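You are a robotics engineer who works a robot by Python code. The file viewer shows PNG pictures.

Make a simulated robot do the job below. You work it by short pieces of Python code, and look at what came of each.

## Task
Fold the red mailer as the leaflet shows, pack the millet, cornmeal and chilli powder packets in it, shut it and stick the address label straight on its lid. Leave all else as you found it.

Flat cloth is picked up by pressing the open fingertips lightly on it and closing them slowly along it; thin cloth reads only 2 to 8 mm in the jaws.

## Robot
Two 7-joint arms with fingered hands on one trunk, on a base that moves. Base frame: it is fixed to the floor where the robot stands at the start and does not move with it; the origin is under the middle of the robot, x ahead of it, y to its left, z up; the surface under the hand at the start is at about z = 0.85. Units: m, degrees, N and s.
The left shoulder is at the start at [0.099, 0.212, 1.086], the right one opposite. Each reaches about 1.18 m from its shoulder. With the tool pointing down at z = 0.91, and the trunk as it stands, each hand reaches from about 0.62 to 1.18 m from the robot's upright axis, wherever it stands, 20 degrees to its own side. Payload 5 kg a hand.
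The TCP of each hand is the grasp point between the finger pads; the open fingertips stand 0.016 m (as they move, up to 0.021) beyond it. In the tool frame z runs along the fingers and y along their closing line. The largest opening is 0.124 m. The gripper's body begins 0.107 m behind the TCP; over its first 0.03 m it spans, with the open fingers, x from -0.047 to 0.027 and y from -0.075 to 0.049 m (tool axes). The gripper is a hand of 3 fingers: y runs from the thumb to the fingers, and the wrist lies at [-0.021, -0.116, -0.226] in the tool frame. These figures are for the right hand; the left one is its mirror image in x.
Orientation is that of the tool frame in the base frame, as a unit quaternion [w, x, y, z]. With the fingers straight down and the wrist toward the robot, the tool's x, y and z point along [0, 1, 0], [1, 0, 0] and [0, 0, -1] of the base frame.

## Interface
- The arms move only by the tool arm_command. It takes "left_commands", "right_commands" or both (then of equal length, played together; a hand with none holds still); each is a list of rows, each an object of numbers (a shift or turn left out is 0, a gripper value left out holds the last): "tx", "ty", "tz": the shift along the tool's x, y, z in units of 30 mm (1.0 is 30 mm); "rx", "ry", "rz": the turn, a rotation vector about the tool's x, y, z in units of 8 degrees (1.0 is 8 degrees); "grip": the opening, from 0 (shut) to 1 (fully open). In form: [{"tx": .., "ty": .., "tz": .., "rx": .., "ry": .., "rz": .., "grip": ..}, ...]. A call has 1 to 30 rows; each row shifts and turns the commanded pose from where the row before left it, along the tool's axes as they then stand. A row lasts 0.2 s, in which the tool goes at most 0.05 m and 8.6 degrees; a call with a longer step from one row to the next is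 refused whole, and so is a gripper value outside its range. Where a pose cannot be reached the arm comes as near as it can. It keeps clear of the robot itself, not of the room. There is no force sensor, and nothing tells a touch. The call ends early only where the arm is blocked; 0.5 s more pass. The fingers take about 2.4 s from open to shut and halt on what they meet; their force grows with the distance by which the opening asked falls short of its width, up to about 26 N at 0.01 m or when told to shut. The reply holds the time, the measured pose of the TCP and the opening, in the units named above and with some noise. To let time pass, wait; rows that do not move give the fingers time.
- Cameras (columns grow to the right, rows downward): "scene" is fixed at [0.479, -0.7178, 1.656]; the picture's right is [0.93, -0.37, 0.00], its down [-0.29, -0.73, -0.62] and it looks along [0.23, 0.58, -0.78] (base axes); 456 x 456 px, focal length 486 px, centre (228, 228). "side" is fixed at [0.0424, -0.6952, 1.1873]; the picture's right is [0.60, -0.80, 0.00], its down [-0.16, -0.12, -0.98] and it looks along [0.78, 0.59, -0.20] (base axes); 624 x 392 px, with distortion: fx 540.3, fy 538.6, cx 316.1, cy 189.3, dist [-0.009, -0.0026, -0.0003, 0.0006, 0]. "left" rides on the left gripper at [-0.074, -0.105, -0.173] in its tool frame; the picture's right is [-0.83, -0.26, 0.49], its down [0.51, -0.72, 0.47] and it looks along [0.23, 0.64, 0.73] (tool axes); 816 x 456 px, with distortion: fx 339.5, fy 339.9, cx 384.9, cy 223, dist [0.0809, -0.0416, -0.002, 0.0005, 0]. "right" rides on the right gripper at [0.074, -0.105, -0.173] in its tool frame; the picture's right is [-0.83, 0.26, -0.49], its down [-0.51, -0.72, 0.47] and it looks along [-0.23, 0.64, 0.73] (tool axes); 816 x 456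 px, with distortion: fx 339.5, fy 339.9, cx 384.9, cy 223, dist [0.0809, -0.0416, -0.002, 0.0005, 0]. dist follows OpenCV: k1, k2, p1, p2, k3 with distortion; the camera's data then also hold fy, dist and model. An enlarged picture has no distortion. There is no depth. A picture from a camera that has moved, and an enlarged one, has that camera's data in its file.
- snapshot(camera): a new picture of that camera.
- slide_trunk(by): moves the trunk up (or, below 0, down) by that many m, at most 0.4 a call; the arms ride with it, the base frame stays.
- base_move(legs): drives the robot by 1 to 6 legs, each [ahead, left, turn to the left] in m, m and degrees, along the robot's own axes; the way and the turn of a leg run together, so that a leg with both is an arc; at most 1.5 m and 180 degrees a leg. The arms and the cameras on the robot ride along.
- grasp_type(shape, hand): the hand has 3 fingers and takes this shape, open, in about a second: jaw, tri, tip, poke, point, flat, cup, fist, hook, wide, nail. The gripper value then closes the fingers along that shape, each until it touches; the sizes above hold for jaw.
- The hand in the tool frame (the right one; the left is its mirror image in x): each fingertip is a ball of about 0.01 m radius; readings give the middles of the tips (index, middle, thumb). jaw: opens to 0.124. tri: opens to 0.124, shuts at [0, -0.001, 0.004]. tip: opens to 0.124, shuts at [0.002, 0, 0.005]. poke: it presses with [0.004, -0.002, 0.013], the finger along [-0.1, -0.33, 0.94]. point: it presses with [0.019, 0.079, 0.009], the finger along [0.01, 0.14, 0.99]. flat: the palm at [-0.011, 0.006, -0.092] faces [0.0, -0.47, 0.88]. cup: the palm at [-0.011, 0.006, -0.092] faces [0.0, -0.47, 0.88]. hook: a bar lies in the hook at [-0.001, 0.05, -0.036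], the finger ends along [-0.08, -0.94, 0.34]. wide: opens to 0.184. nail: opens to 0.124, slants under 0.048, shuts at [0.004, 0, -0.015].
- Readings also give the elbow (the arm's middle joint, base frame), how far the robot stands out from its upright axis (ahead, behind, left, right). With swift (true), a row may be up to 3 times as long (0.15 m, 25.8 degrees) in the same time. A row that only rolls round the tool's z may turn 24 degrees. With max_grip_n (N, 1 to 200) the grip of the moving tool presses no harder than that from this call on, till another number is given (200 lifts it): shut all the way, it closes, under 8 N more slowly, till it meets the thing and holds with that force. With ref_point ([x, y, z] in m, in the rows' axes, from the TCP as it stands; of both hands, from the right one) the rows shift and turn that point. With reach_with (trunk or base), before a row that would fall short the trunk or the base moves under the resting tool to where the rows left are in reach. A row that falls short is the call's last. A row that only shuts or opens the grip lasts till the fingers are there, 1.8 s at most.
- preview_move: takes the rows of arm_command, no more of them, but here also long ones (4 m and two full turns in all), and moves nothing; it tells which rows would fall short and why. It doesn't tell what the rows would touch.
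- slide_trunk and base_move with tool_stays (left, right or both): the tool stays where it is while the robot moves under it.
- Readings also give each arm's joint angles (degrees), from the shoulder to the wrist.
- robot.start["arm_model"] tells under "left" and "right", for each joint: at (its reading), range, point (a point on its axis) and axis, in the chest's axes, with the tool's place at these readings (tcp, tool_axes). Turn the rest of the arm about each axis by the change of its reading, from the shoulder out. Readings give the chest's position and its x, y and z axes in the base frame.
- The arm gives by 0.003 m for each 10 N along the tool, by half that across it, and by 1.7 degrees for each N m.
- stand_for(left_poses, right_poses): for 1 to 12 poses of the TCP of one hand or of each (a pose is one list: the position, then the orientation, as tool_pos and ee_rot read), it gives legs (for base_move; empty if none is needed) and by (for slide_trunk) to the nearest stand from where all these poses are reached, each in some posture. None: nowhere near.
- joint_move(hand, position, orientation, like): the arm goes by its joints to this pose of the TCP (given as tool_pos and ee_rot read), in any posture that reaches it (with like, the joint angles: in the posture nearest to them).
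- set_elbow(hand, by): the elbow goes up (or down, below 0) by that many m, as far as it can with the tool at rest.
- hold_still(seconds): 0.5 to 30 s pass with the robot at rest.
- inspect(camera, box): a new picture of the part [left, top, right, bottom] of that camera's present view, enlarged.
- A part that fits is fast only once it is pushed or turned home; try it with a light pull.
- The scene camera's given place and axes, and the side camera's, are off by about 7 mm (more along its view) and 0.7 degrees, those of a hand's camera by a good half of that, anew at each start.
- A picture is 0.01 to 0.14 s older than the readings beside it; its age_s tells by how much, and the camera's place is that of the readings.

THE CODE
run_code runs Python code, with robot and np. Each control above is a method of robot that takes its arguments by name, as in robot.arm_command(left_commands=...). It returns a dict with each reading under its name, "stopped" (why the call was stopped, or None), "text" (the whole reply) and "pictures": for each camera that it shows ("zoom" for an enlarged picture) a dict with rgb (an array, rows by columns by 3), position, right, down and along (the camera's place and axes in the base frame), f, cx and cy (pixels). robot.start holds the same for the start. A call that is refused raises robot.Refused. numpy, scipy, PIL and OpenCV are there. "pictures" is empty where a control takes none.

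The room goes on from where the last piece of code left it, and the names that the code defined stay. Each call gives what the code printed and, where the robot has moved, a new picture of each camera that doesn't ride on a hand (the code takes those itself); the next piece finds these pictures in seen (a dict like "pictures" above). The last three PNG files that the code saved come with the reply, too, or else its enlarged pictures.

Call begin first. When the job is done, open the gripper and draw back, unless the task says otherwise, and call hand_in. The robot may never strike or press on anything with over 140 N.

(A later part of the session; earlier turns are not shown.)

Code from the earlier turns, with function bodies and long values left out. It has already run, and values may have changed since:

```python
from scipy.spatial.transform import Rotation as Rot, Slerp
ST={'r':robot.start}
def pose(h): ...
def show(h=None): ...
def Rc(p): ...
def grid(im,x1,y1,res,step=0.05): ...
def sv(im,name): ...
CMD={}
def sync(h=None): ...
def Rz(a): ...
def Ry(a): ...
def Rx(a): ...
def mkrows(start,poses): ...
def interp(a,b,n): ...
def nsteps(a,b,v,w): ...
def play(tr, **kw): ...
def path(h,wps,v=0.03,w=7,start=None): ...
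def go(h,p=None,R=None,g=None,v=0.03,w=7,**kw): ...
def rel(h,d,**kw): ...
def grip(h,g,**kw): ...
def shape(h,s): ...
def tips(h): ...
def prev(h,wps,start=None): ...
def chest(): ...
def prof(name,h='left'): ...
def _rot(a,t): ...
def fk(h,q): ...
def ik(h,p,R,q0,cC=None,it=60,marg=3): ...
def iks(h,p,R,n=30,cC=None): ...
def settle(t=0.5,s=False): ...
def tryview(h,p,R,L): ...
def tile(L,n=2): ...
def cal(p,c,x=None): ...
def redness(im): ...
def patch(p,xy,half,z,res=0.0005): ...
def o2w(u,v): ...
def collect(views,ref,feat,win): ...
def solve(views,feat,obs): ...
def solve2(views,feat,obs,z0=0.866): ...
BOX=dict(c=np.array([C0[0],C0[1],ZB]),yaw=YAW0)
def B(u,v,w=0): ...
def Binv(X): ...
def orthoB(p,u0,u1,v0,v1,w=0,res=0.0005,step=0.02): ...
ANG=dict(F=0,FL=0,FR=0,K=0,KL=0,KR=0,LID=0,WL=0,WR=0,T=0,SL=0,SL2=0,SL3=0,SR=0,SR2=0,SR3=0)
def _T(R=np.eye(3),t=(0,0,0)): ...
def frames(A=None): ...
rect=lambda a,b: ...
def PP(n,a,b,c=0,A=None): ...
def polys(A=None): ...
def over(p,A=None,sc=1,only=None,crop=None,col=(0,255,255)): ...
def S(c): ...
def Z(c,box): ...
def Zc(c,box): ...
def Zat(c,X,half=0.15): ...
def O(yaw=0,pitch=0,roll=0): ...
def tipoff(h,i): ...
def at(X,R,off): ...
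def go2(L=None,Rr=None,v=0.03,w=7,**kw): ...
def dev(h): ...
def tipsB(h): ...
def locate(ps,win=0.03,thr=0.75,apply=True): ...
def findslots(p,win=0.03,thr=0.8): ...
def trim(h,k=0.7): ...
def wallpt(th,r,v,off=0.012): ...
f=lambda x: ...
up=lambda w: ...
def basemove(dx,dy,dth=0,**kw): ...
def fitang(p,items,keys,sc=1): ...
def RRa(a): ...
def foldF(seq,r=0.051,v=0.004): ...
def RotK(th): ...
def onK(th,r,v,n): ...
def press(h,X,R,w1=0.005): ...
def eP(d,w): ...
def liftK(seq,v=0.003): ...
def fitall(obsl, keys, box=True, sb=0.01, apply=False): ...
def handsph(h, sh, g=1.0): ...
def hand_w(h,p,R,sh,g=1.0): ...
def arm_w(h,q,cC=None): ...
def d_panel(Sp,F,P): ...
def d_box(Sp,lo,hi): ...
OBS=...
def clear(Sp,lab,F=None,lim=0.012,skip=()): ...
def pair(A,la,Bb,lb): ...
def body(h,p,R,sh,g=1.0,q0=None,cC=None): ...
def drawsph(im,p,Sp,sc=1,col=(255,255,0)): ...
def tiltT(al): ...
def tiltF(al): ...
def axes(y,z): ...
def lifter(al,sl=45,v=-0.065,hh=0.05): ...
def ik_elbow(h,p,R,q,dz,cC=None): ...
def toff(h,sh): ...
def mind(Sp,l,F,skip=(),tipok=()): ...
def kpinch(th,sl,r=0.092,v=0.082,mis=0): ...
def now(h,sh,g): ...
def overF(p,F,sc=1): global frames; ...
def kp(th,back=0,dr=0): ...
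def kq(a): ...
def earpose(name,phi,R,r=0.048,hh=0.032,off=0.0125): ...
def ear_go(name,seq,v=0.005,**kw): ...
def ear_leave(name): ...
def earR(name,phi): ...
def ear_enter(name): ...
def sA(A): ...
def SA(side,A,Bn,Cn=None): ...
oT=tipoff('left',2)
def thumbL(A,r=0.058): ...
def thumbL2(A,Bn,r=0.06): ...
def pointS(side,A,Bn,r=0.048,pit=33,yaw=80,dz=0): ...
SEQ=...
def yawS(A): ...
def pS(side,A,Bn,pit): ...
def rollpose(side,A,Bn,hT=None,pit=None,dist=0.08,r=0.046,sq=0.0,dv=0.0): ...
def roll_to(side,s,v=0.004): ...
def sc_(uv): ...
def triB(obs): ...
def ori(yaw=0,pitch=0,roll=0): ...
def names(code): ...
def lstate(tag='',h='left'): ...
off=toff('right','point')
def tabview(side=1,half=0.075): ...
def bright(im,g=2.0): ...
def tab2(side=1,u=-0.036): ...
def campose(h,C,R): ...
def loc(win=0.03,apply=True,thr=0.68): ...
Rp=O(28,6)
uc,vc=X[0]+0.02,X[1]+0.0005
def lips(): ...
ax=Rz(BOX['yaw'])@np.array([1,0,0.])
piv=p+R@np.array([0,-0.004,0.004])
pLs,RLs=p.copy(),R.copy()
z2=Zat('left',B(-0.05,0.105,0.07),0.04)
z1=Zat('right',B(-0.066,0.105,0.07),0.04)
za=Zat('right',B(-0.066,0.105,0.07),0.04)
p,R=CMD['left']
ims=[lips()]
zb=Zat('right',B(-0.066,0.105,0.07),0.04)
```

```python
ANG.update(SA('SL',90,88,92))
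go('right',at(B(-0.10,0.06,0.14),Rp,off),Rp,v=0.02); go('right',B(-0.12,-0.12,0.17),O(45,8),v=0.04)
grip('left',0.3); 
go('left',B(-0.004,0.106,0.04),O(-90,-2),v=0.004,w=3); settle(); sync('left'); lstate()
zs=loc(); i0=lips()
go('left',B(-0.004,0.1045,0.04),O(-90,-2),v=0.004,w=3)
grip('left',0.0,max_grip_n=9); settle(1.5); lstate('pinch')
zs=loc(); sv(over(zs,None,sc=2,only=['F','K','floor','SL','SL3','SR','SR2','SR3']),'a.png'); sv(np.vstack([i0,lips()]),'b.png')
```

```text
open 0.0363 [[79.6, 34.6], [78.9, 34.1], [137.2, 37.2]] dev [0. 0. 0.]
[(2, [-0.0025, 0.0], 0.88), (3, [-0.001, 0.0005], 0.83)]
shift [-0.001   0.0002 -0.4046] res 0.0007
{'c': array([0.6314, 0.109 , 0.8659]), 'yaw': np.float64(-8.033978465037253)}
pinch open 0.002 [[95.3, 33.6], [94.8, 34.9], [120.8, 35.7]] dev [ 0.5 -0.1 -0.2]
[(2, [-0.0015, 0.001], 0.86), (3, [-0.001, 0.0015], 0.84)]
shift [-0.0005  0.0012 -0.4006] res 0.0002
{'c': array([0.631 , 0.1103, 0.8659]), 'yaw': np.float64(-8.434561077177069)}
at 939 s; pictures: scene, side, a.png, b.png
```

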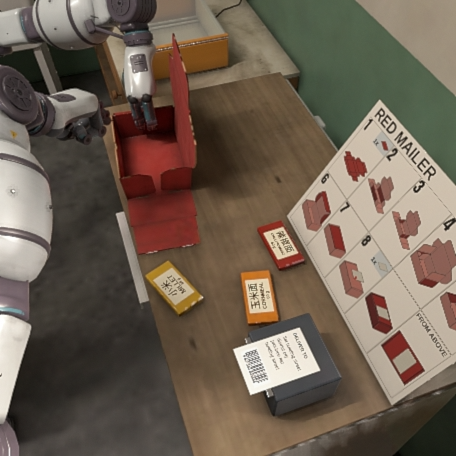

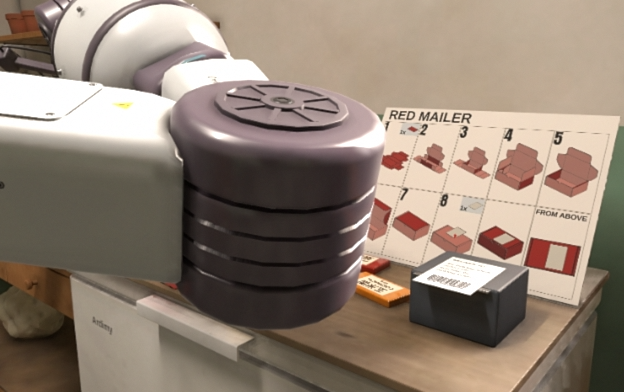

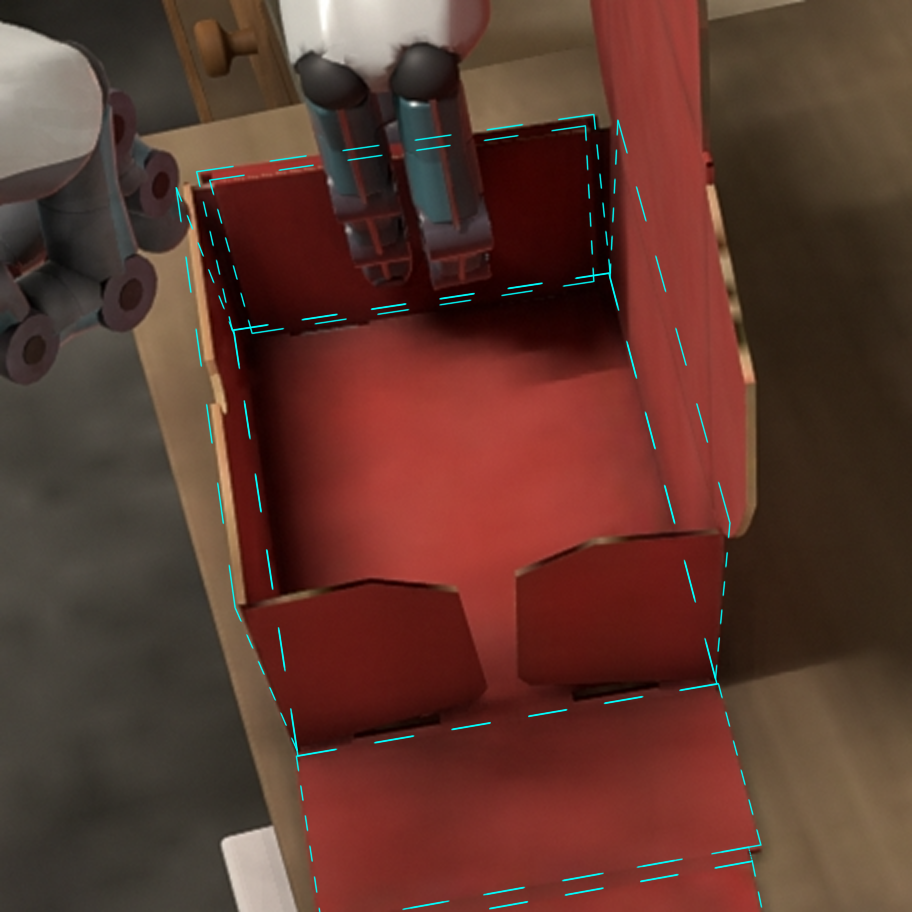

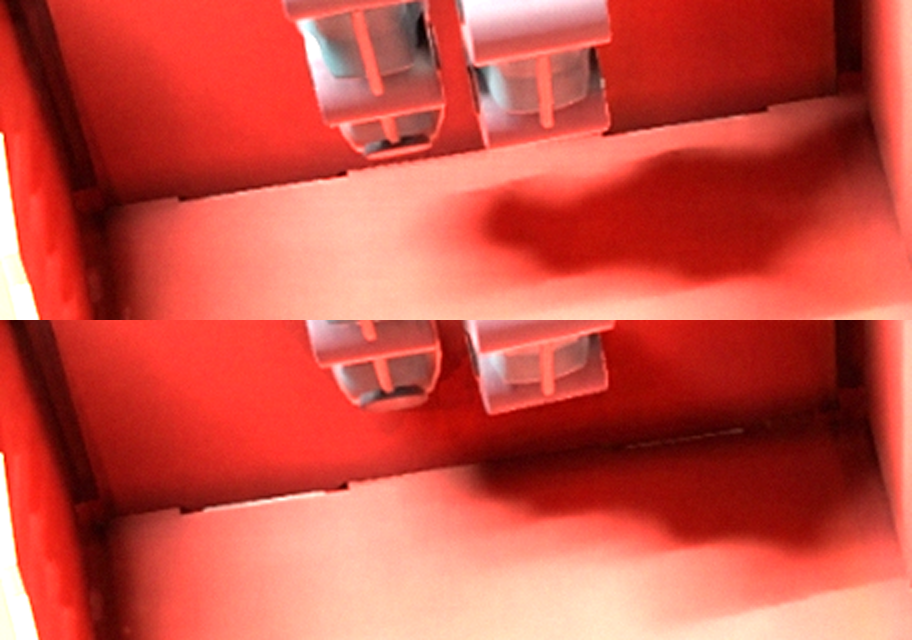

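```python
p,R=CMD['left']; cT=np.array([0.648,0.17,0.8659]); dy=0.0-BOX['yaw']-1
Q=Rz(dy); pn=cT+Q@(p-BOX['c'])+up(-0.001)
go('left',pn,Q@R,v=0.004,w=1); settle(1)
BOX['c']=cT.copy(); BOX['yaw']=-1.0
zs=loc(); lstate()
sv(over(zs,None,sc=2,only=['F','K','floor','SL','SL3','SR','SR2','SR3']),'a.png')
```

```text
[(2, [-0.0155, -0.0025], 0.71), (3, [-0.0145, 0.0025], 0.73)]
shift [-0.0079 -0.0003 -4.0248] res 0.0004
{'c': array([0.6401, 0.1699, 0.8659]), 'yaw': np.float64(-5.024782402677711)}
 open 0.0031 [[96.3, 32.8], [93.8, 34.0], [119.7, 35.2]] dev [-0.   0.1  0.3]
at 944 s; pictures: scene, side, a.png
```

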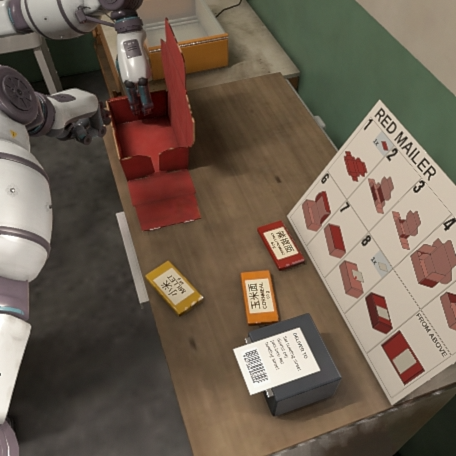

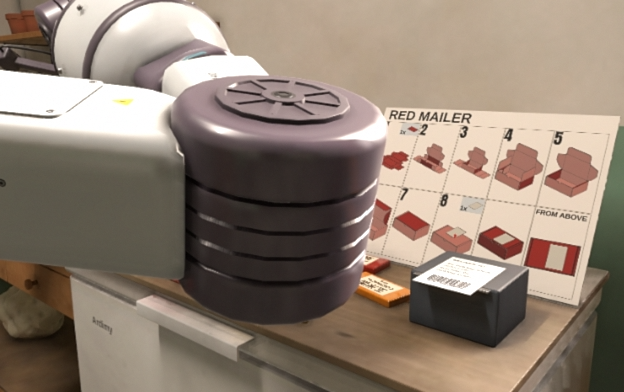

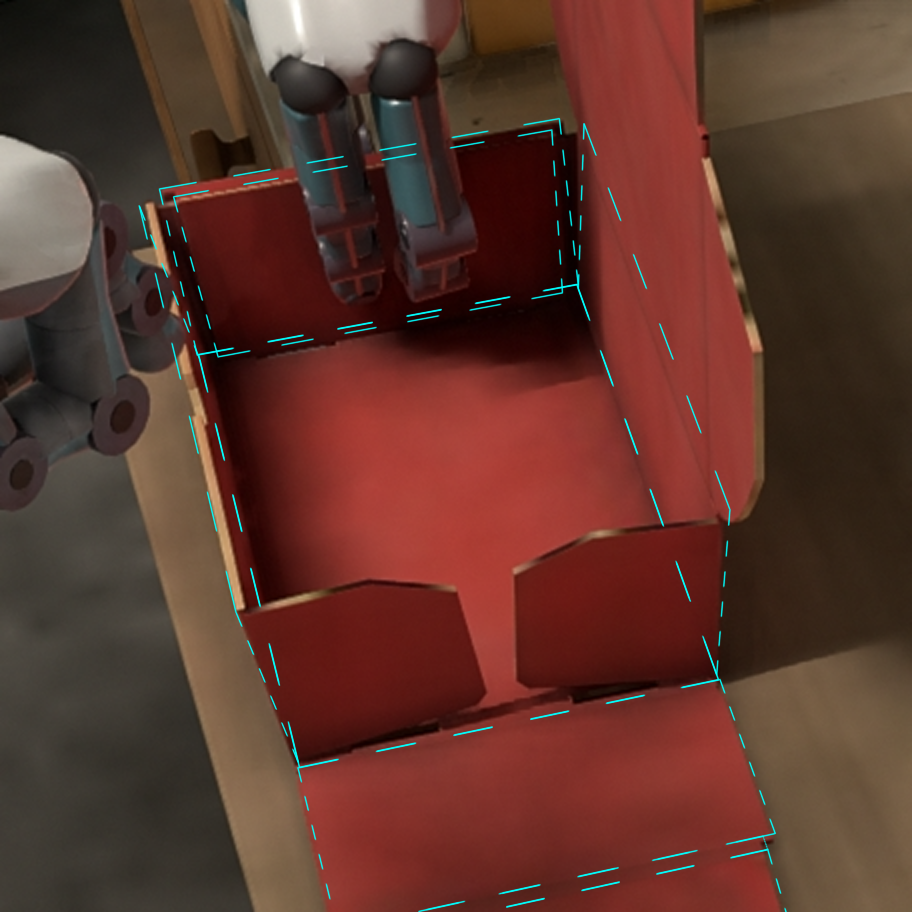

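```python
p,R=CMD['left']; Q=Rz(4.5); cN=BOX['c']+np.array([0.006,0,0]); go('left',cN+Q@(p-BOX['c']),Q@R,v=0.003,w=1); settle(1)
BOX['c']=cN; BOX['yaw']+=4.0
grip('left',0.3,max_grip_n=200); go('left',CMD['left'][0]+up(0.085),v=0.02); settle()
zs=loc(); sv(np.vstack([lips()]),'a.png')
print(oT); show()
```

```text
[(2, [-0.009, -0.0005], 0.74), (3, [-0.0095, 0.0025], 0.77)]
shift [-0.0051  0.0009 -2.3702] res 0.0003
{'c': array([0.6411, 0.1709, 0.8659]), 'yaw': np.float64(-3.3949735401445302)}
[-0.0027 -0.035  -0.0158]
left p [0.6439 0.2731 0.9884] y [ 0.06 -1.   -0.03] z [ 0.    0.03 -1.  ] open 0.0373 jaw J [95.0, 42.9, -46.2, 94.4, 95.7, -89.4, -41.2] elb [0.3249, 0.614, 1.0421]
right p [0.4955 0.0056 1.035 ] y [0.79 0.6  0.14] z [ 0.11  0.08 -0.99] open 0.1189 point J [105.7, 58.1, -62.7, 135.8, 66.3, -70.5, 40.2] elb [0.2611, -0.5056, 1.1226]
t 949.8 base [-0.0965, 0.0979, 0.1] trunk [-0.375, 0.188]
at 950 s; pictures: scene, side, a.png
```

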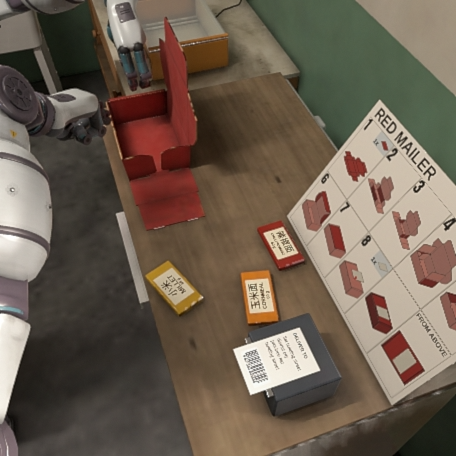

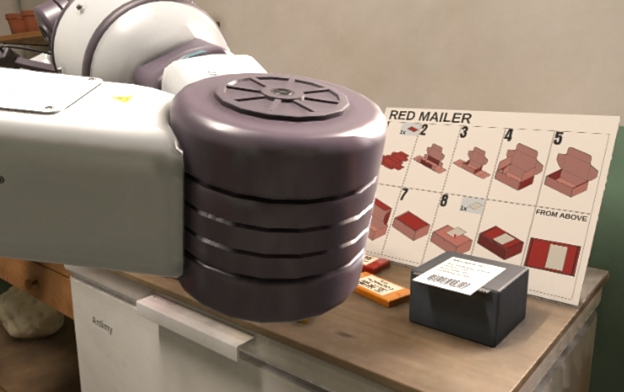

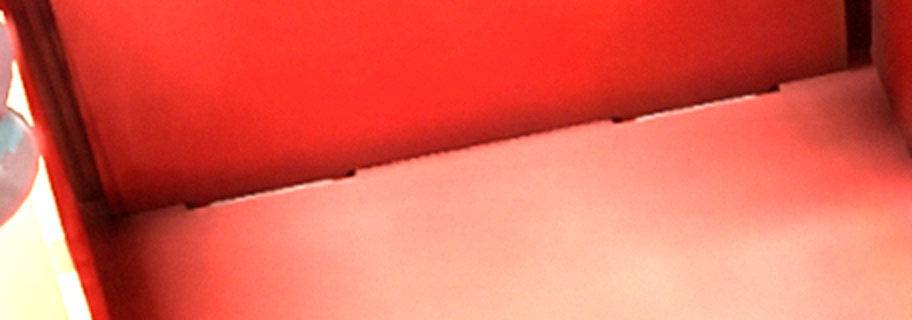

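```python
go2(L=(B(-0.06,0.04,0.15),O(-70,1)),Rr=(B(-0.10,-0.25,0.17),O(70,5)),v=0.03)
basemove(0.0,0.09); shape('right','nail'); grip('right',0.38); grip('left',0.22); sync(); show()
print(ST['r']['right_fingertips'])
def chk(h,p,R,sh,g=0.3,other=None,F=None,lim=0.012,skip=()):
    Sp,lab,q,ok=body(h,p,R,sh,g); out=[ok,q.round().tolist(),clear(Sp,lab,F=F,lim=lim,skip=skip)]
    if other is not None:
        oh='left' if h=='right' else 'right'; S2,l2,_,_=body(oh,*other); out.append(pair(Sp,lab,S2,l2))
    return out
oTR=np.array(ST['r']['right_fingertips'][2])
def thumbR(A,Bn=None,r=0.058,du=0.0):
    Bn=0.5*sA(A) if Bn is None else Bn; R=O(88,28-0.85*(A+2*Bn)); return at(PP('SR3',r,du,-0.0125,SA('SR',A,Bn)),R,oTR),R
hold=(B(-0.005,-0.03,0.012),O(-70,1),'jaw',0.22)
print('hold',chk('left',*hold))
R=O(85,8); print(chk('right',at(B(0.008,-0.27,0.006),R,oTR),R,'nail',0.38,hold))
for A_ in [3,8,15,25,36]: print(A_,chk('right',*thumbR(A_),'nail',0.38,hold,F=frames(SA('SR',A_,0.5*sA(A_)))))
```

```text
[-0.1008, 0.1885, 0.5]
left p [0.5839 0.3076 1.0164] y [ 0.28 -0.96  0.02] z [ 0.01 -0.02 -1.  ] open 0.0279 jaw J [92.8, 44.9, -44.7, 109.5, 90.2, -82.5, -18.0] elb [0.308, 0.7233, 1.0343]
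right p [0.5276 0.0199 1.0376] y [0.39 0.92 0.08] z [ 0.03  0.08 -1.  ] open 0.048 nail J [103.0, 63.3, -58.6, 120.2, 99.2, -66.1, -12.4] elb [0.2236, -0.4387, 1.125]
t 958.5 base [-0.1008, 0.1885, 0.5] trunk [-0.375, 0.188]
[[0.0036, 0.034, -0.0149], [-0.0133, -0.0042, -0.0568], [0.0037, -0.0343, -0.0157]]
hold [True, [89.0, 28.0, -56.0, 98.0, 74.0, -73.0, -16.0], {'floor': ('ixT', -2), 'table': ('ixT', 1)}]
[True, [91.0, 57.0, -61.0, 92.0, 111.0, -66.0, -58.0], {'SR3': ('ixT', 6), 'table': ('thT', -1)}, ('ix0', 'md0', 79)]
3 [True, [84.0, 57.0, -56.0, 90.0, 125.0, -63.0, -70.0], {'SR': ('ixT', 11), 'SR2': ('ixT', 10), 'SR3': ('thT', 1), 'table': ('th1', -13)}, ('ix1', 'md0', 73)]
8 [True, [89.0, 56.0, -59.0, 93.0, 117.0, -65.0, -62.0], {'SR2': ('ixT', 12), 'SR3': ('thT', 1), 'table': ('th2', 8)}, ('ix0', 'ix0', 63)]
15 [True, [96.0, 54.0, -63.0, 95.0, 106.0, -71.0, -51.0], {'SR3': ('thT', 1)}, ('ix0', 'ix0', 48)]
25 [True, [102.0, 51.0, -67.0, 96.0, 97.0, -79.0, -42.0], {'SR3': ('thT', 1)}, ('ix0', 'ix0', 30)]
36 [True, [107.0, 46.0, -70.0, 96.0, 90.0, -88.0, -36.0], {'FR': ('ix1', 9), 'KR': ('ix1', 10), 'SR3': ('thT', 1)}, ('ix0', 'ix0', 13)]
at 959 s; pictures: scene, side
```

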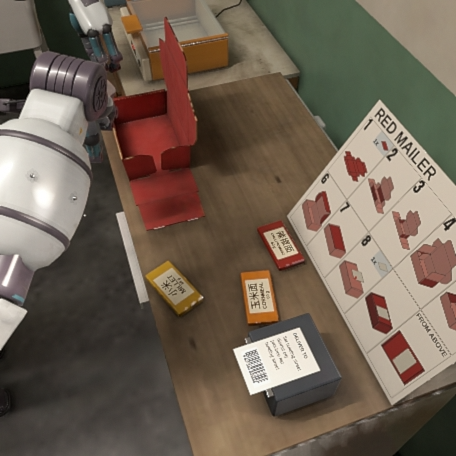

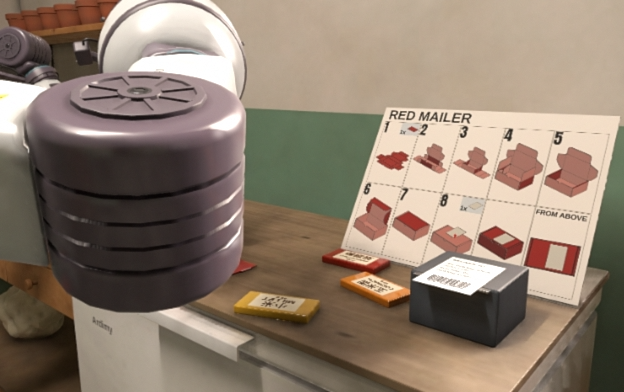

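```python
Rh=O(-70,1); go('left',B(-0.005,-0.012,0.14),Rh,v=0.03); press('left',B(-0.005,-0.012,0),Rh,0.006)
Rn=O(85,8); go('right',at(B(0.005,-0.275,0.06),Rn,oTR),Rn,v=0.03); go('right',at(B(0.005,-0.275,0.02),Rn,oTR),Rn,v=0.01); settle()
print(tipsB('right').tolist(),dev('right'))
pr=S('right'); z1=Zat('right',B(0,-0.25,0),0.09); zs=loc(apply=False)
sv(np.vstack([over(z1,None,only=['SR','SR2','SR3']),over(pr,None,only=['SR','SR2','SR3','floor'])]),'a.png')
```

```text
dev left [-1.2 -0.5  9.9] mm 0.4 deg
hold left [[-0.0058, -0.0377, 0.0103], [0.0168, -0.0292, 0.011], [-0.014, 0.0098, 0.0121]] [-1.  -0.8  9.6]
[[0.0102, -0.2078, 0.0298], [0.023, -0.2528, 0.0661], [0.0041, -0.2753, 0.0212]] [-0.8 -0.3  1.2]
[(3, [-0.0005, 0.0], 0.7)]
too few
at 969 s; pictures: scene, side, a.png
```

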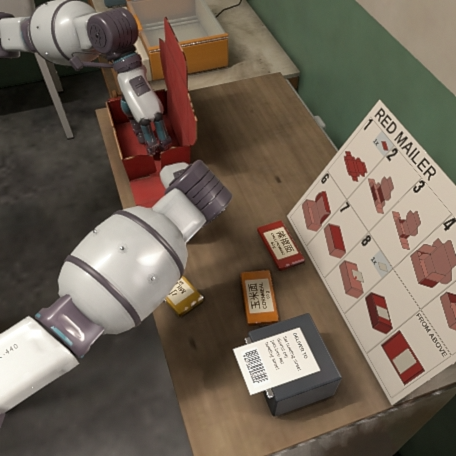

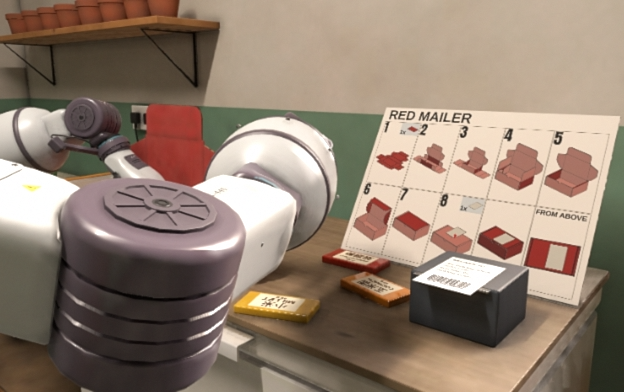

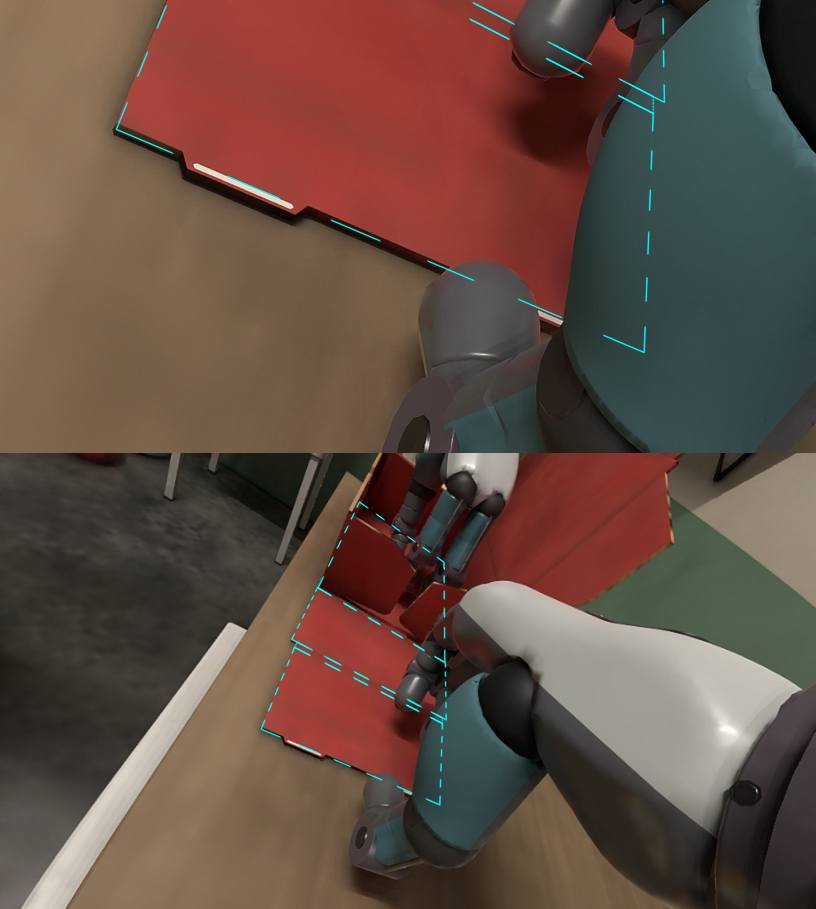

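```python
OBS.update({'millet':((0.53,-0.30,0.86),(0.63,-0.17,0.88)),'corn':((0.66,-0.38,0.86),(0.76,-0.24,0.88)),'chilli':((0.77,-0.29,0.86),(0.85,-0.15,0.88))})
print(chk('right',at(B(0.002,-0.27,0.004),Rn,oTR),Rn,'nail',0.38,lim=0.04))
go('right',at(B(0.002,-0.273,0.0035),Rn,oTR),Rn,v=0.003); settle(); print(tipsB('right')[2],dev('right'))
ims=[]
for v_ in [-0.264,-0.257,-0.251]:
    go('right',at(B(0.002,v_,0.0035),Rn,oTR),Rn,v=0.002); settle(); print(v_,tipsB('right')[2],dev('right'),dev('left'))
ims.append(over(Zat('right',B(-0.01,-0.25,0),0.07),None,only=['SR3']))
go('right',at(B(0.002,-0.250,0.016),Rn,oTR),Rn,v=0.002); settle(); print(tipsB('right')[2],dev('right'))
ims.append(over(Zat('right',B(-0.01,-0.25,0),0.07),None,only=['SR3']))
sv(np.vstack(ims),'a.png')
```

```text
[True, [89.0, 57.0, -59.0, 93.0, 110.0, -67.0, -57.0], {'SR': ('ix1', 13), 'SR2': ('ix2', 11), 'SR3': ('ixT', 4), 'table': ('thT', -3), 'millet': ('th1', 29)}]
[ 0.0045 -0.2727  0.0058] [ 0.5 -0.3  1.7]
-0.264 [ 0.0032 -0.2643  0.0047] [-0.4 -0.6  1.5] [ 0.  -1.2  9.2]
  dev right [-0.2 -2.8  2.5] mm 0.6 deg
-0.257 [ 0.0026 -0.2594  0.0059] [ 0.2 -2.   2.5] [-1.6 -1.   9.6]
  dev right [ 2.3 -3.5  2.1] mm 0.6 deg
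-0.251 [ 0.005  -0.255   0.0056] [ 2.4 -3.8  2.2] [-1.5  0.2 10. ]
  dev right [-0.  -3.6 -1.3] mm 0.5 deg
[ 0.0016 -0.2505  0.0177] [-0.4 -1.8 -0.6]
at 979 s; pictures: scene, side, a.png
```

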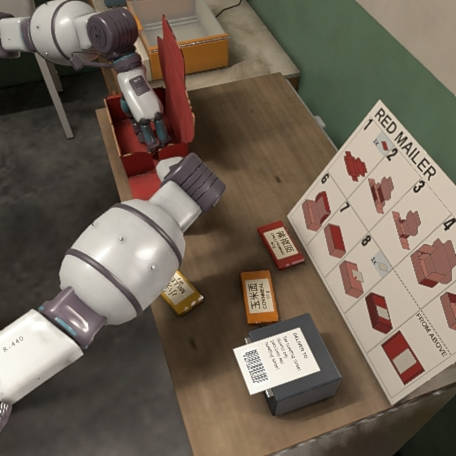

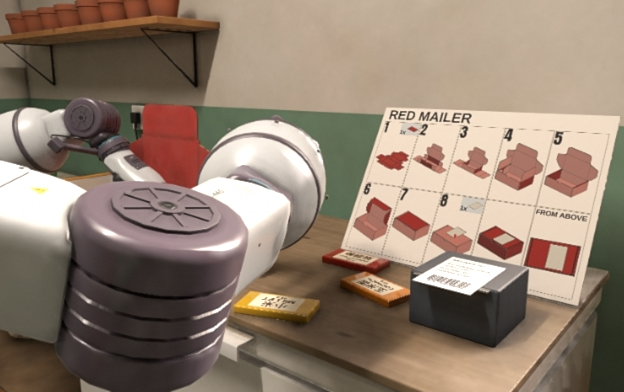

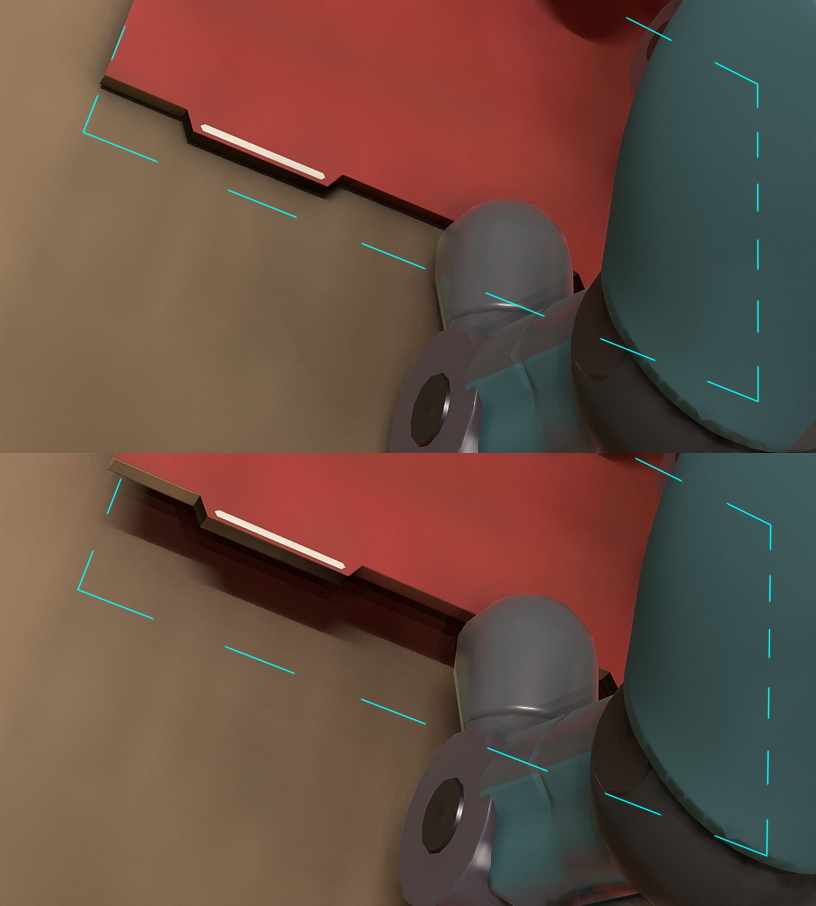

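```python
z1=Zat('right',B(0,-0.10,0.01),0.10); zs=Zat('scene',B(0,0.0,0.02),0.16)
locate([z1,zs],0.02,0.7,apply=False)
zl=Zat('left',B(-0.03,-0.08,0.02),0.12)
c_old=BOX['c'].copy(); BOX['c']=B(0,0.009)
A=SA('SR',4,2)
sv(np.vstack([over(z1,A,only=['SR','SR2','SR3','floor','FR','KR']),over(zl,A,only=['SR','SR2','SR3','floor','FR','KR','F'])]),'a.png'); sv(over(zs,A,sc=2,only=['F','K','floor','SL','SL3','SR','SR2','SR3']),'b.png')
```

```text
[(3, [-0.0035, 0.012], 0.75)]
too few
at 979 s; pictures: a.png, b.png
```

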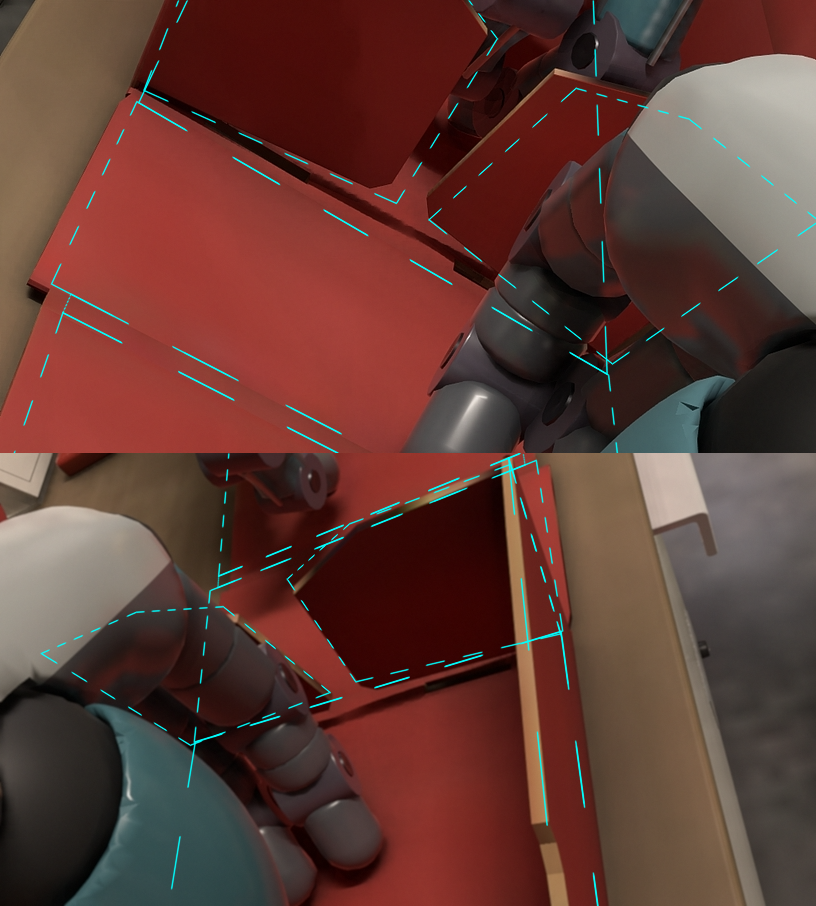

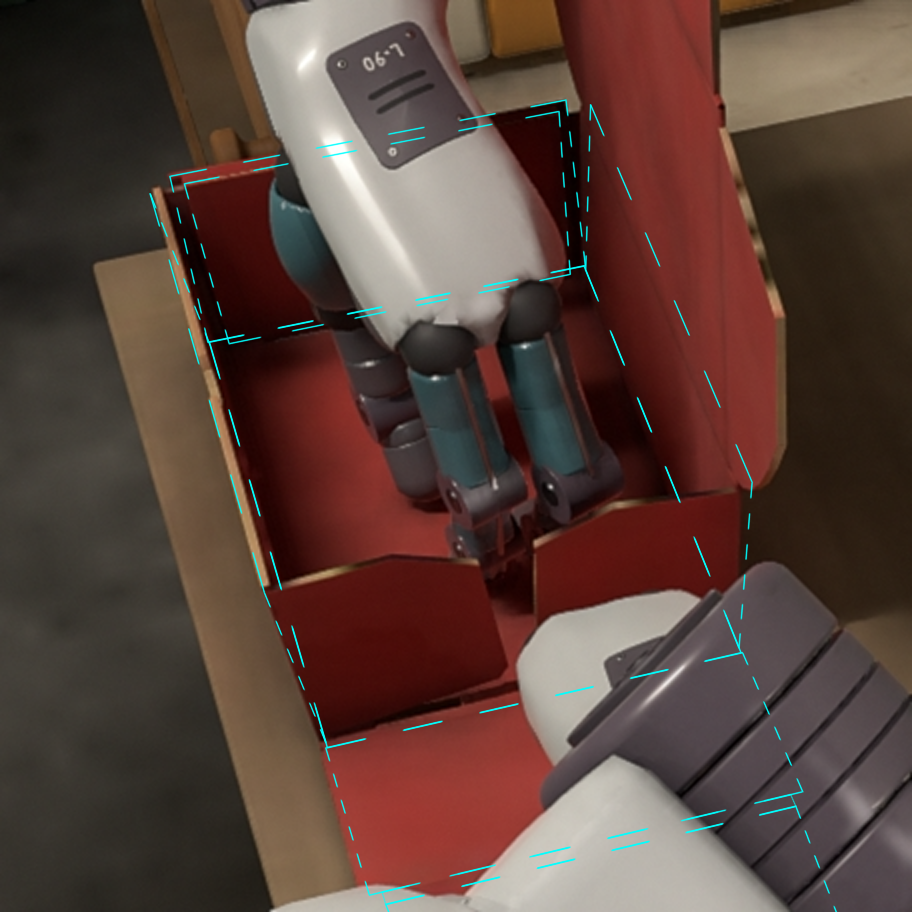

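```python
BOX['c']=B(-0.0015,0.0015); BOX['yaw']-=0.6
def edgeR(A,pre=0.002):
    Bn=0.5*sA(A); E=Binv(PP('SR3',0.07,0,0,SA('SR',A,Bn))); ph=np.radians(A+2*Bn); pit=8-0.3*(A+2*Bn); a=np.radians(8-pit)
    o=np.array([-0.0065*np.cos(a)+0.005*np.sin(a),0.0065*np.sin(a)+0.005*np.cos(a)]); d=np.array([np.cos(ph),-np.sin(ph)])*pre
    R=O(85,pit); return at(B(0.003,E[1]+o[0]+d[0],E[2]+o[1]+d[1]),R,oTR),R
print(Binv(CMD['right'][0]),Binv(edgeR(3.5)[0]))
for A_ in [6,9,12,15,18]:
    go('right',*edgeR(A_),v=0.003,w=3); print(A_,tipsB('right')[2],dev('right'),dev('left'))
A=SA('SR',18,9)
z1=Zat('right',B(0,-0.2,0.04),0.12); sv(over(z1,A,only=['SR','SR2','SR3','floor']),'a.png')
```

```text
[ 0.0127 -0.2247  0.0052] [ 0.0098 -0.2234  0.0064]
6 [ 0.0047 -0.2597  0.0282] [ 1.3 -1.1 -1.7] [ 0.2 -0.2  8.9]
9 [ 0.0028 -0.2563  0.0379] [ 0.2 -1.8 -1.6] [ 0.2 -0.3  9.2]
12 [ 0.0029 -0.2515  0.0515] [-0.3 -0.5 -0.5] [ 0.1 -0.4  9.3]
15 [ 0.0028 -0.2466  0.062 ] [0.  0.1 0.2] [ 0.1 -0.7  8.9]
18 [ 0.0029 -0.2411  0.0721] [-0.3  0.3  0.4] [-0.1 -0.5  9.2]
at 985 s; pictures: scene, side, a.png
```

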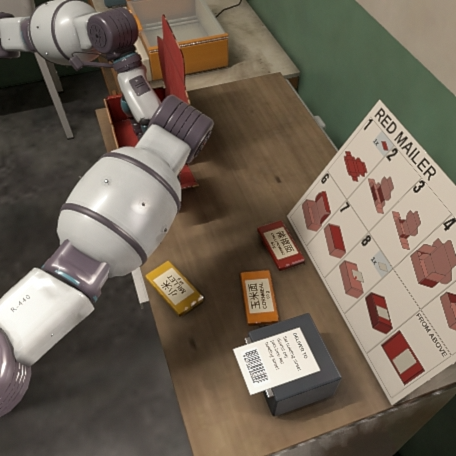

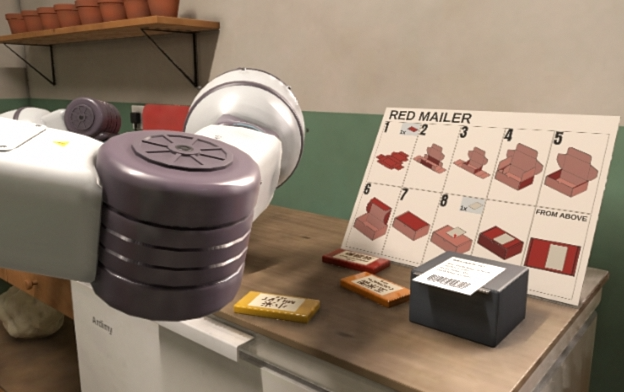

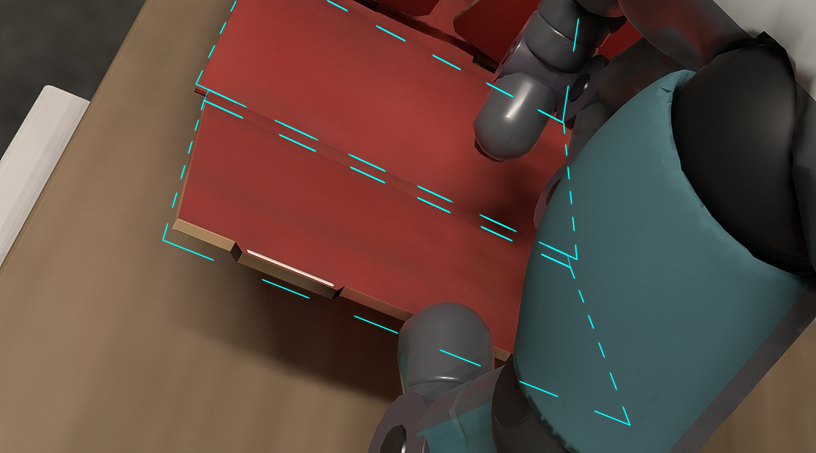

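```python
for A_ in [21,25,29,33,37]:
    p,R=edgeR(A_,0.004)
    if A_==37: print(chk('right',p,R,'nail',0.38,(*CMD['left'],'jaw',0.22),F=frames(SA('SR',A_,0.5*sA(A_)))))
    go('right',p,R,v=0.003,w=3); print(A_,tipsB('right')[2],dev('right'),dev('left'))
A=SA('SR',37,11.2)
z1=Zat('right',B(0,-0.17,0.07),0.12); zd=Zat('left',B(0,-0.15,0.06),0.15); sv(np.vstack([over(z1,A,only=['SR','SR2','SR3','floor']),over(zd,A,only=['SR','SR2','SR3','floor'])]),'a.png')
```

```text
21 [ 0.0008 -0.2356  0.0802] [-1.5 -0.2  1.6] [ 0.1 -0.6  9.4]
25 [ 0.0024 -0.2296  0.0875] [-1.2  0.2 -0.3] [ 0.1 -0.5  9.4]
29 [ 0.002  -0.2203  0.0974] [-0.8  1.7 -0. ] [-0.1  0.9  8.8]
33 [ 0.0029 -0.2146  0.1052] [-0.7  0.9  1.6] [-1.  -0.7 10. ]
[True, [105.0, 48.0, -65.0, 97.0, 96.0, -81.0, -35.0], {'SR3': ('thT', -7)}, ('ix0', 'ix0', 26)]
37 [ 0.003  -0.2057  0.1125] [-0.   0.7  0.8] [-0.7 -0.8  9.7]
at 991 s; pictures: scene, side, a.png
```

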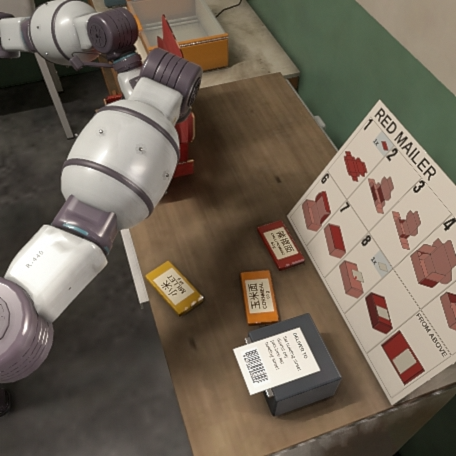

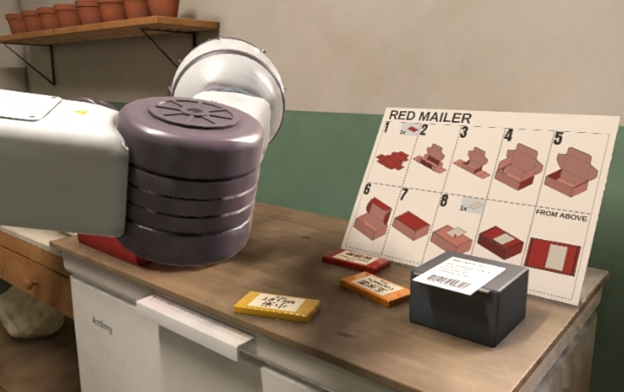

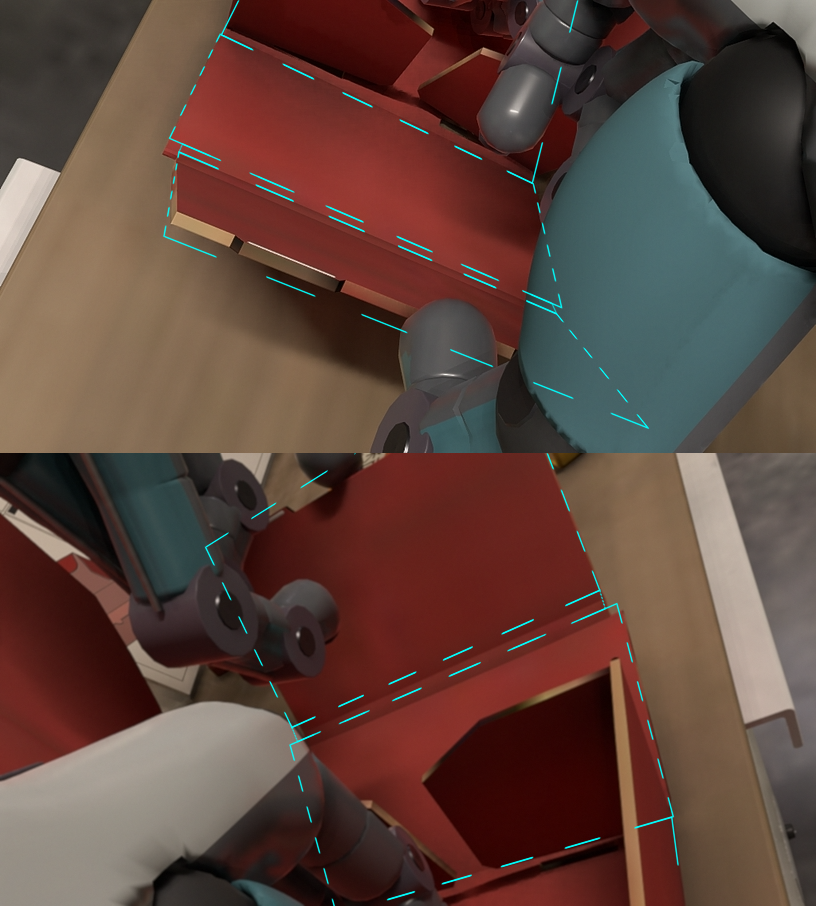

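```python
go('right',*edgeR(42,0.005),v=0.003,w=3); settle()
for A_ in [35,28,22]: go('right',*edgeR(A_,0.002),v=0.005,w=3)
go('right',*edgeR(15,-0.004),v=0.004,w=3)
go('right',CMD['right'][0]+Rz(BOX['yaw'])@np.array([0,-0.025,0.01]),v=0.008)
go('right',CMD['right'][0]+Rz(BOX['yaw'])@np.array([-0.02,-0.05,0.05]),O(70,12),v=0.02); settle()
z1=Zat('right',B(0,-0.18,0.03),0.13); zd=Zat('left',B(0,-0.15,0.03),0.15); A=SA('SR',15,2)
sv(np.vstack([over(z1,A,only=['SR','SR2','SR3','floor']),over(zd,A,only=['SR','SR2','SR3','floor'])]),'a.png')
```

```text
at 1001 s; pictures: scene, side, a.png
```

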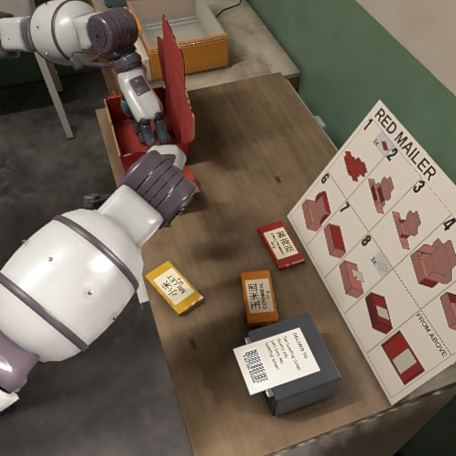

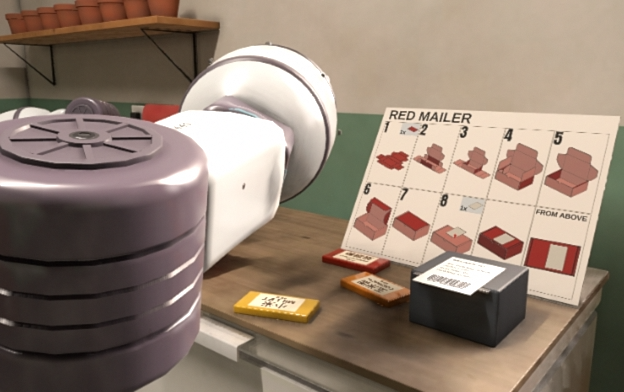

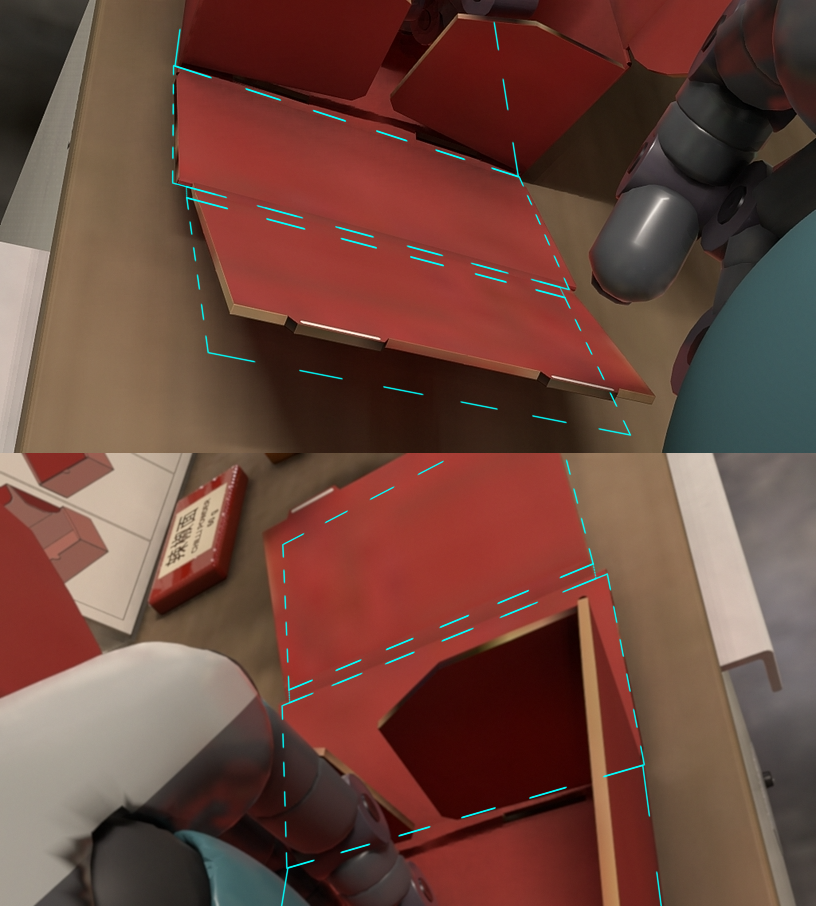

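```python
ANG.update(SA('SR',16,7))
hold1=(*CMD['left'],'jaw',0.22); hold2=(B(-0.005,0.03,0.012),O(-70,1),'jaw',0.22)
print('hold2',chk('left',*hold2))
SEQ2=[(16,7,33),(22,9,33),(30,11,33)]+SEQ[3:]+[(90,45,18)]
for s_ in SEQ2:
    p,R=pS('SR',*s_); c1=chk('right',p,R,'point',1,hold1,F=frames(SA('SR',s_[0],s_[1])),lim=0.02); c2=chk('right',p,R,'point',1,hold2,F=frames(SA('SR',s_[0],s_[1])))
    print(s_,c1,c2[-1])
```

```text
hold2 [True, [88.0, 34.0, -54.0, 99.0, 79.0, -73.0, -22.0], {'floor': ('ixT', -2), 'SL3': ('th0', 11), 'table': ('ixT', 1)}]
(16, 7, 33) [True, [68.0, 76.0, -51.0, 108.0, 129.0, -26.0, -61.0], {'SR3': ('ix1', -10)}, ('ixT', 'md0', 150)] ('ixT', 'md0', 202)
(22, 9, 33) [True, [70.0, 76.0, -51.0, 109.0, 128.0, -27.0, -59.0], {'SR3': ('ix1', -7)}, ('ixT', 'md0', 142)] ('ixT', 'md0', 193)
(30, 11, 33) [True, [72.0, 73.0, -50.0, 106.0, 129.0, -34.0, -60.0], {'SR3': ('ix1', -2)}, ('ixT', 'md0', 131)] ('ixT', 'md0', 181)
(40, 11.5, 33) [True, [76.0, 70.0, -50.0, 103.0, 130.0, -42.0, -62.0], {'SR3': ('ixT', 0)}, ('ixT', 'ix0', 117)] ('ixT', 'md0', 168)
(50, 12.5, 33) [True, [79.0, 66.0, -50.0, 100.0, 130.0, -49.0, -63.0], {'SR3': ('ixT', 0)}, ('ixT', 'ix0', 100)] ('ixT', 'ix0', 152)
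(60, 13.5, 33) [True, [83.0, 62.0, -51.0, 96.0, 130.0, -55.0, -65.0], {'SR3': ('ixT', 0)}, ('ixT', 'ix0', 79)] ('ixT', 'ix0', 132)
(70, 14.5, 33) [True, [84.0, 61.0, -51.0, 97.0, 128.0, -54.0, -62.0], {'SR3': ('ixT', 0)}, ('ixT', 'ix0', 58)] ('ixT', 'ix0', 109)
(80, 15.5, 32) [True, [84.0, 59.0, -52.0, 99.0, 126.0, -53.0, -59.0], {'SR3': ('ixT', 0)}, ('ixT', 'ix0', 36)] ('ixT', 'ix0', 86)
(90, 17, 30) [True, [85.0, 57.0, -52.0, 99.0, 124.0, -51.0, -57.0], {'SR3': ('ixT', 0)}, ('ixT', 'ix0', 14)] ('ixT', 'ix0', 62)
(90, 24, 27) [True, [87.0, 56.0, -54.0, 100.0, 119.0, -52.0, -53.0], {'SR3': ('ixT', 0)}, ('ixT', 'ix0', 2)] ('ixT', 'ix0', 50)
(90, 32, 24) [True, [88.0, 55.0, -55.0, 100.0, 115.0, -53.0, -49.0], {'SR3': ('ixT', 0)}, ('ixT', 'ix0', -11)] ('ixT', 'ix0', 38)
(90, 40, 20) [True, [90.0, 54.0, -57.0, 100.0, 111.0, -55.0, -45.0], {'SR3': ('ixT', 0)}, ('ixT', 'ix0', -14)] ('ixT', 'ix0', 30)
(90, 45, 18) [True, [91.0, 53.0, -58.0, 100.0, 109.0, -56.0, -43.0], {'SR3': ('ixT', 0)}, ('ix1', 'ix0', -16)] ('ixT', 'ix0', 26)
at 1001 s; pictures: none, as the robot has not moved
```

```python
Rh=O(-70,1); go('left',B(-0.005,-0.02,0.03),Rh,v=0.005); press('left',B(-0.005,0.028,0),Rh,0.006)
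p1,R1=pointS('SR',16,7,r=0.056,pit=30,yaw=56,dz=-0.008); pa=p1+Rz(BOX['yaw'])@np.array([-0.01,-0.035,0.004])
print(chk('right',p1,R1,'point',lim=0.02),chk('right',pa,R1,'point',lim=0.02))
go('right',pa+up(0.08)+np.array([0,-0.01,0]),R1,v=0.02); shape('right','point'); sync('right')
go('right',pa,R1,v=0.015); settle(); print(tipsB('right').tolist())
go('right',p1,R1,v=0.005)
for s_ in SEQ2[1:6]:
    go('right',*pS('SR',*s_),v=0.005,w=3); print(s_,tipsB('right')[0],dev('right'),dev('left'))
A=SA('SR',60,13.5)
z1=Zat('right',B(0,-0.13,0.06),0.14); zd=Zat('left',B(0,-0.13,0.06),0.15)
sv(np.vstack([over(z1,A,only=['SR','SR2','SR3','floor']),over(zd,A,only=['SR','SR2','SR3','floor'])]),'a.png')
```

```text
dev left [ 0.  -0.3 10.4] mm 0.7 deg
hold left [[-0.005, 0.003, 0.0102], [0.0181, 0.0112, 0.0113], [-0.0124, 0.051, 0.0133]] [ 0.1 -0.3 10.2]
[True, [67.0, 76.0, -51.0, 108.0, 130.0, -25.0, -62.0], {'SR3': ('ix1', -3), 'millet': ('md2', 18)}] [True, [65.0, 79.0, -50.0, 107.0, 139.0, -27.0, -71.0], {'millet': ('md1', 7)}]
[[-0.0115, -0.271, 0.0341], [-0.0454, -0.3802, 0.0514], [-0.0435, -0.311, 0.043]]
(22, 9, 33) [-0.0015 -0.2265  0.0534] [-1.7  1.4 -0.5] [ 0.8 -1.   8.4]
(30, 11, 33) [-0.0008 -0.2155  0.0685] [-0.4  1.6 -1.2] [ 1.  -0.9  8.2]
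(40, 11.5, 33) [ 0.0001 -0.1965  0.0867] [-0.7  1.1 -2. ] [ 0.8 -0.8  8.5]
(50, 12.5, 33) [ 0.0002 -0.1815  0.1022] [-0.6 -0.5 -0.4] [ 0.9 -0.9  8.4]
(60, 13.5, 33) [-0.0016 -0.1599  0.1157] [-1.3 -0.1 -0.1] [ 1.1 -0.7  8.6]
at 1020 s; pictures: scene, side, a.png
```

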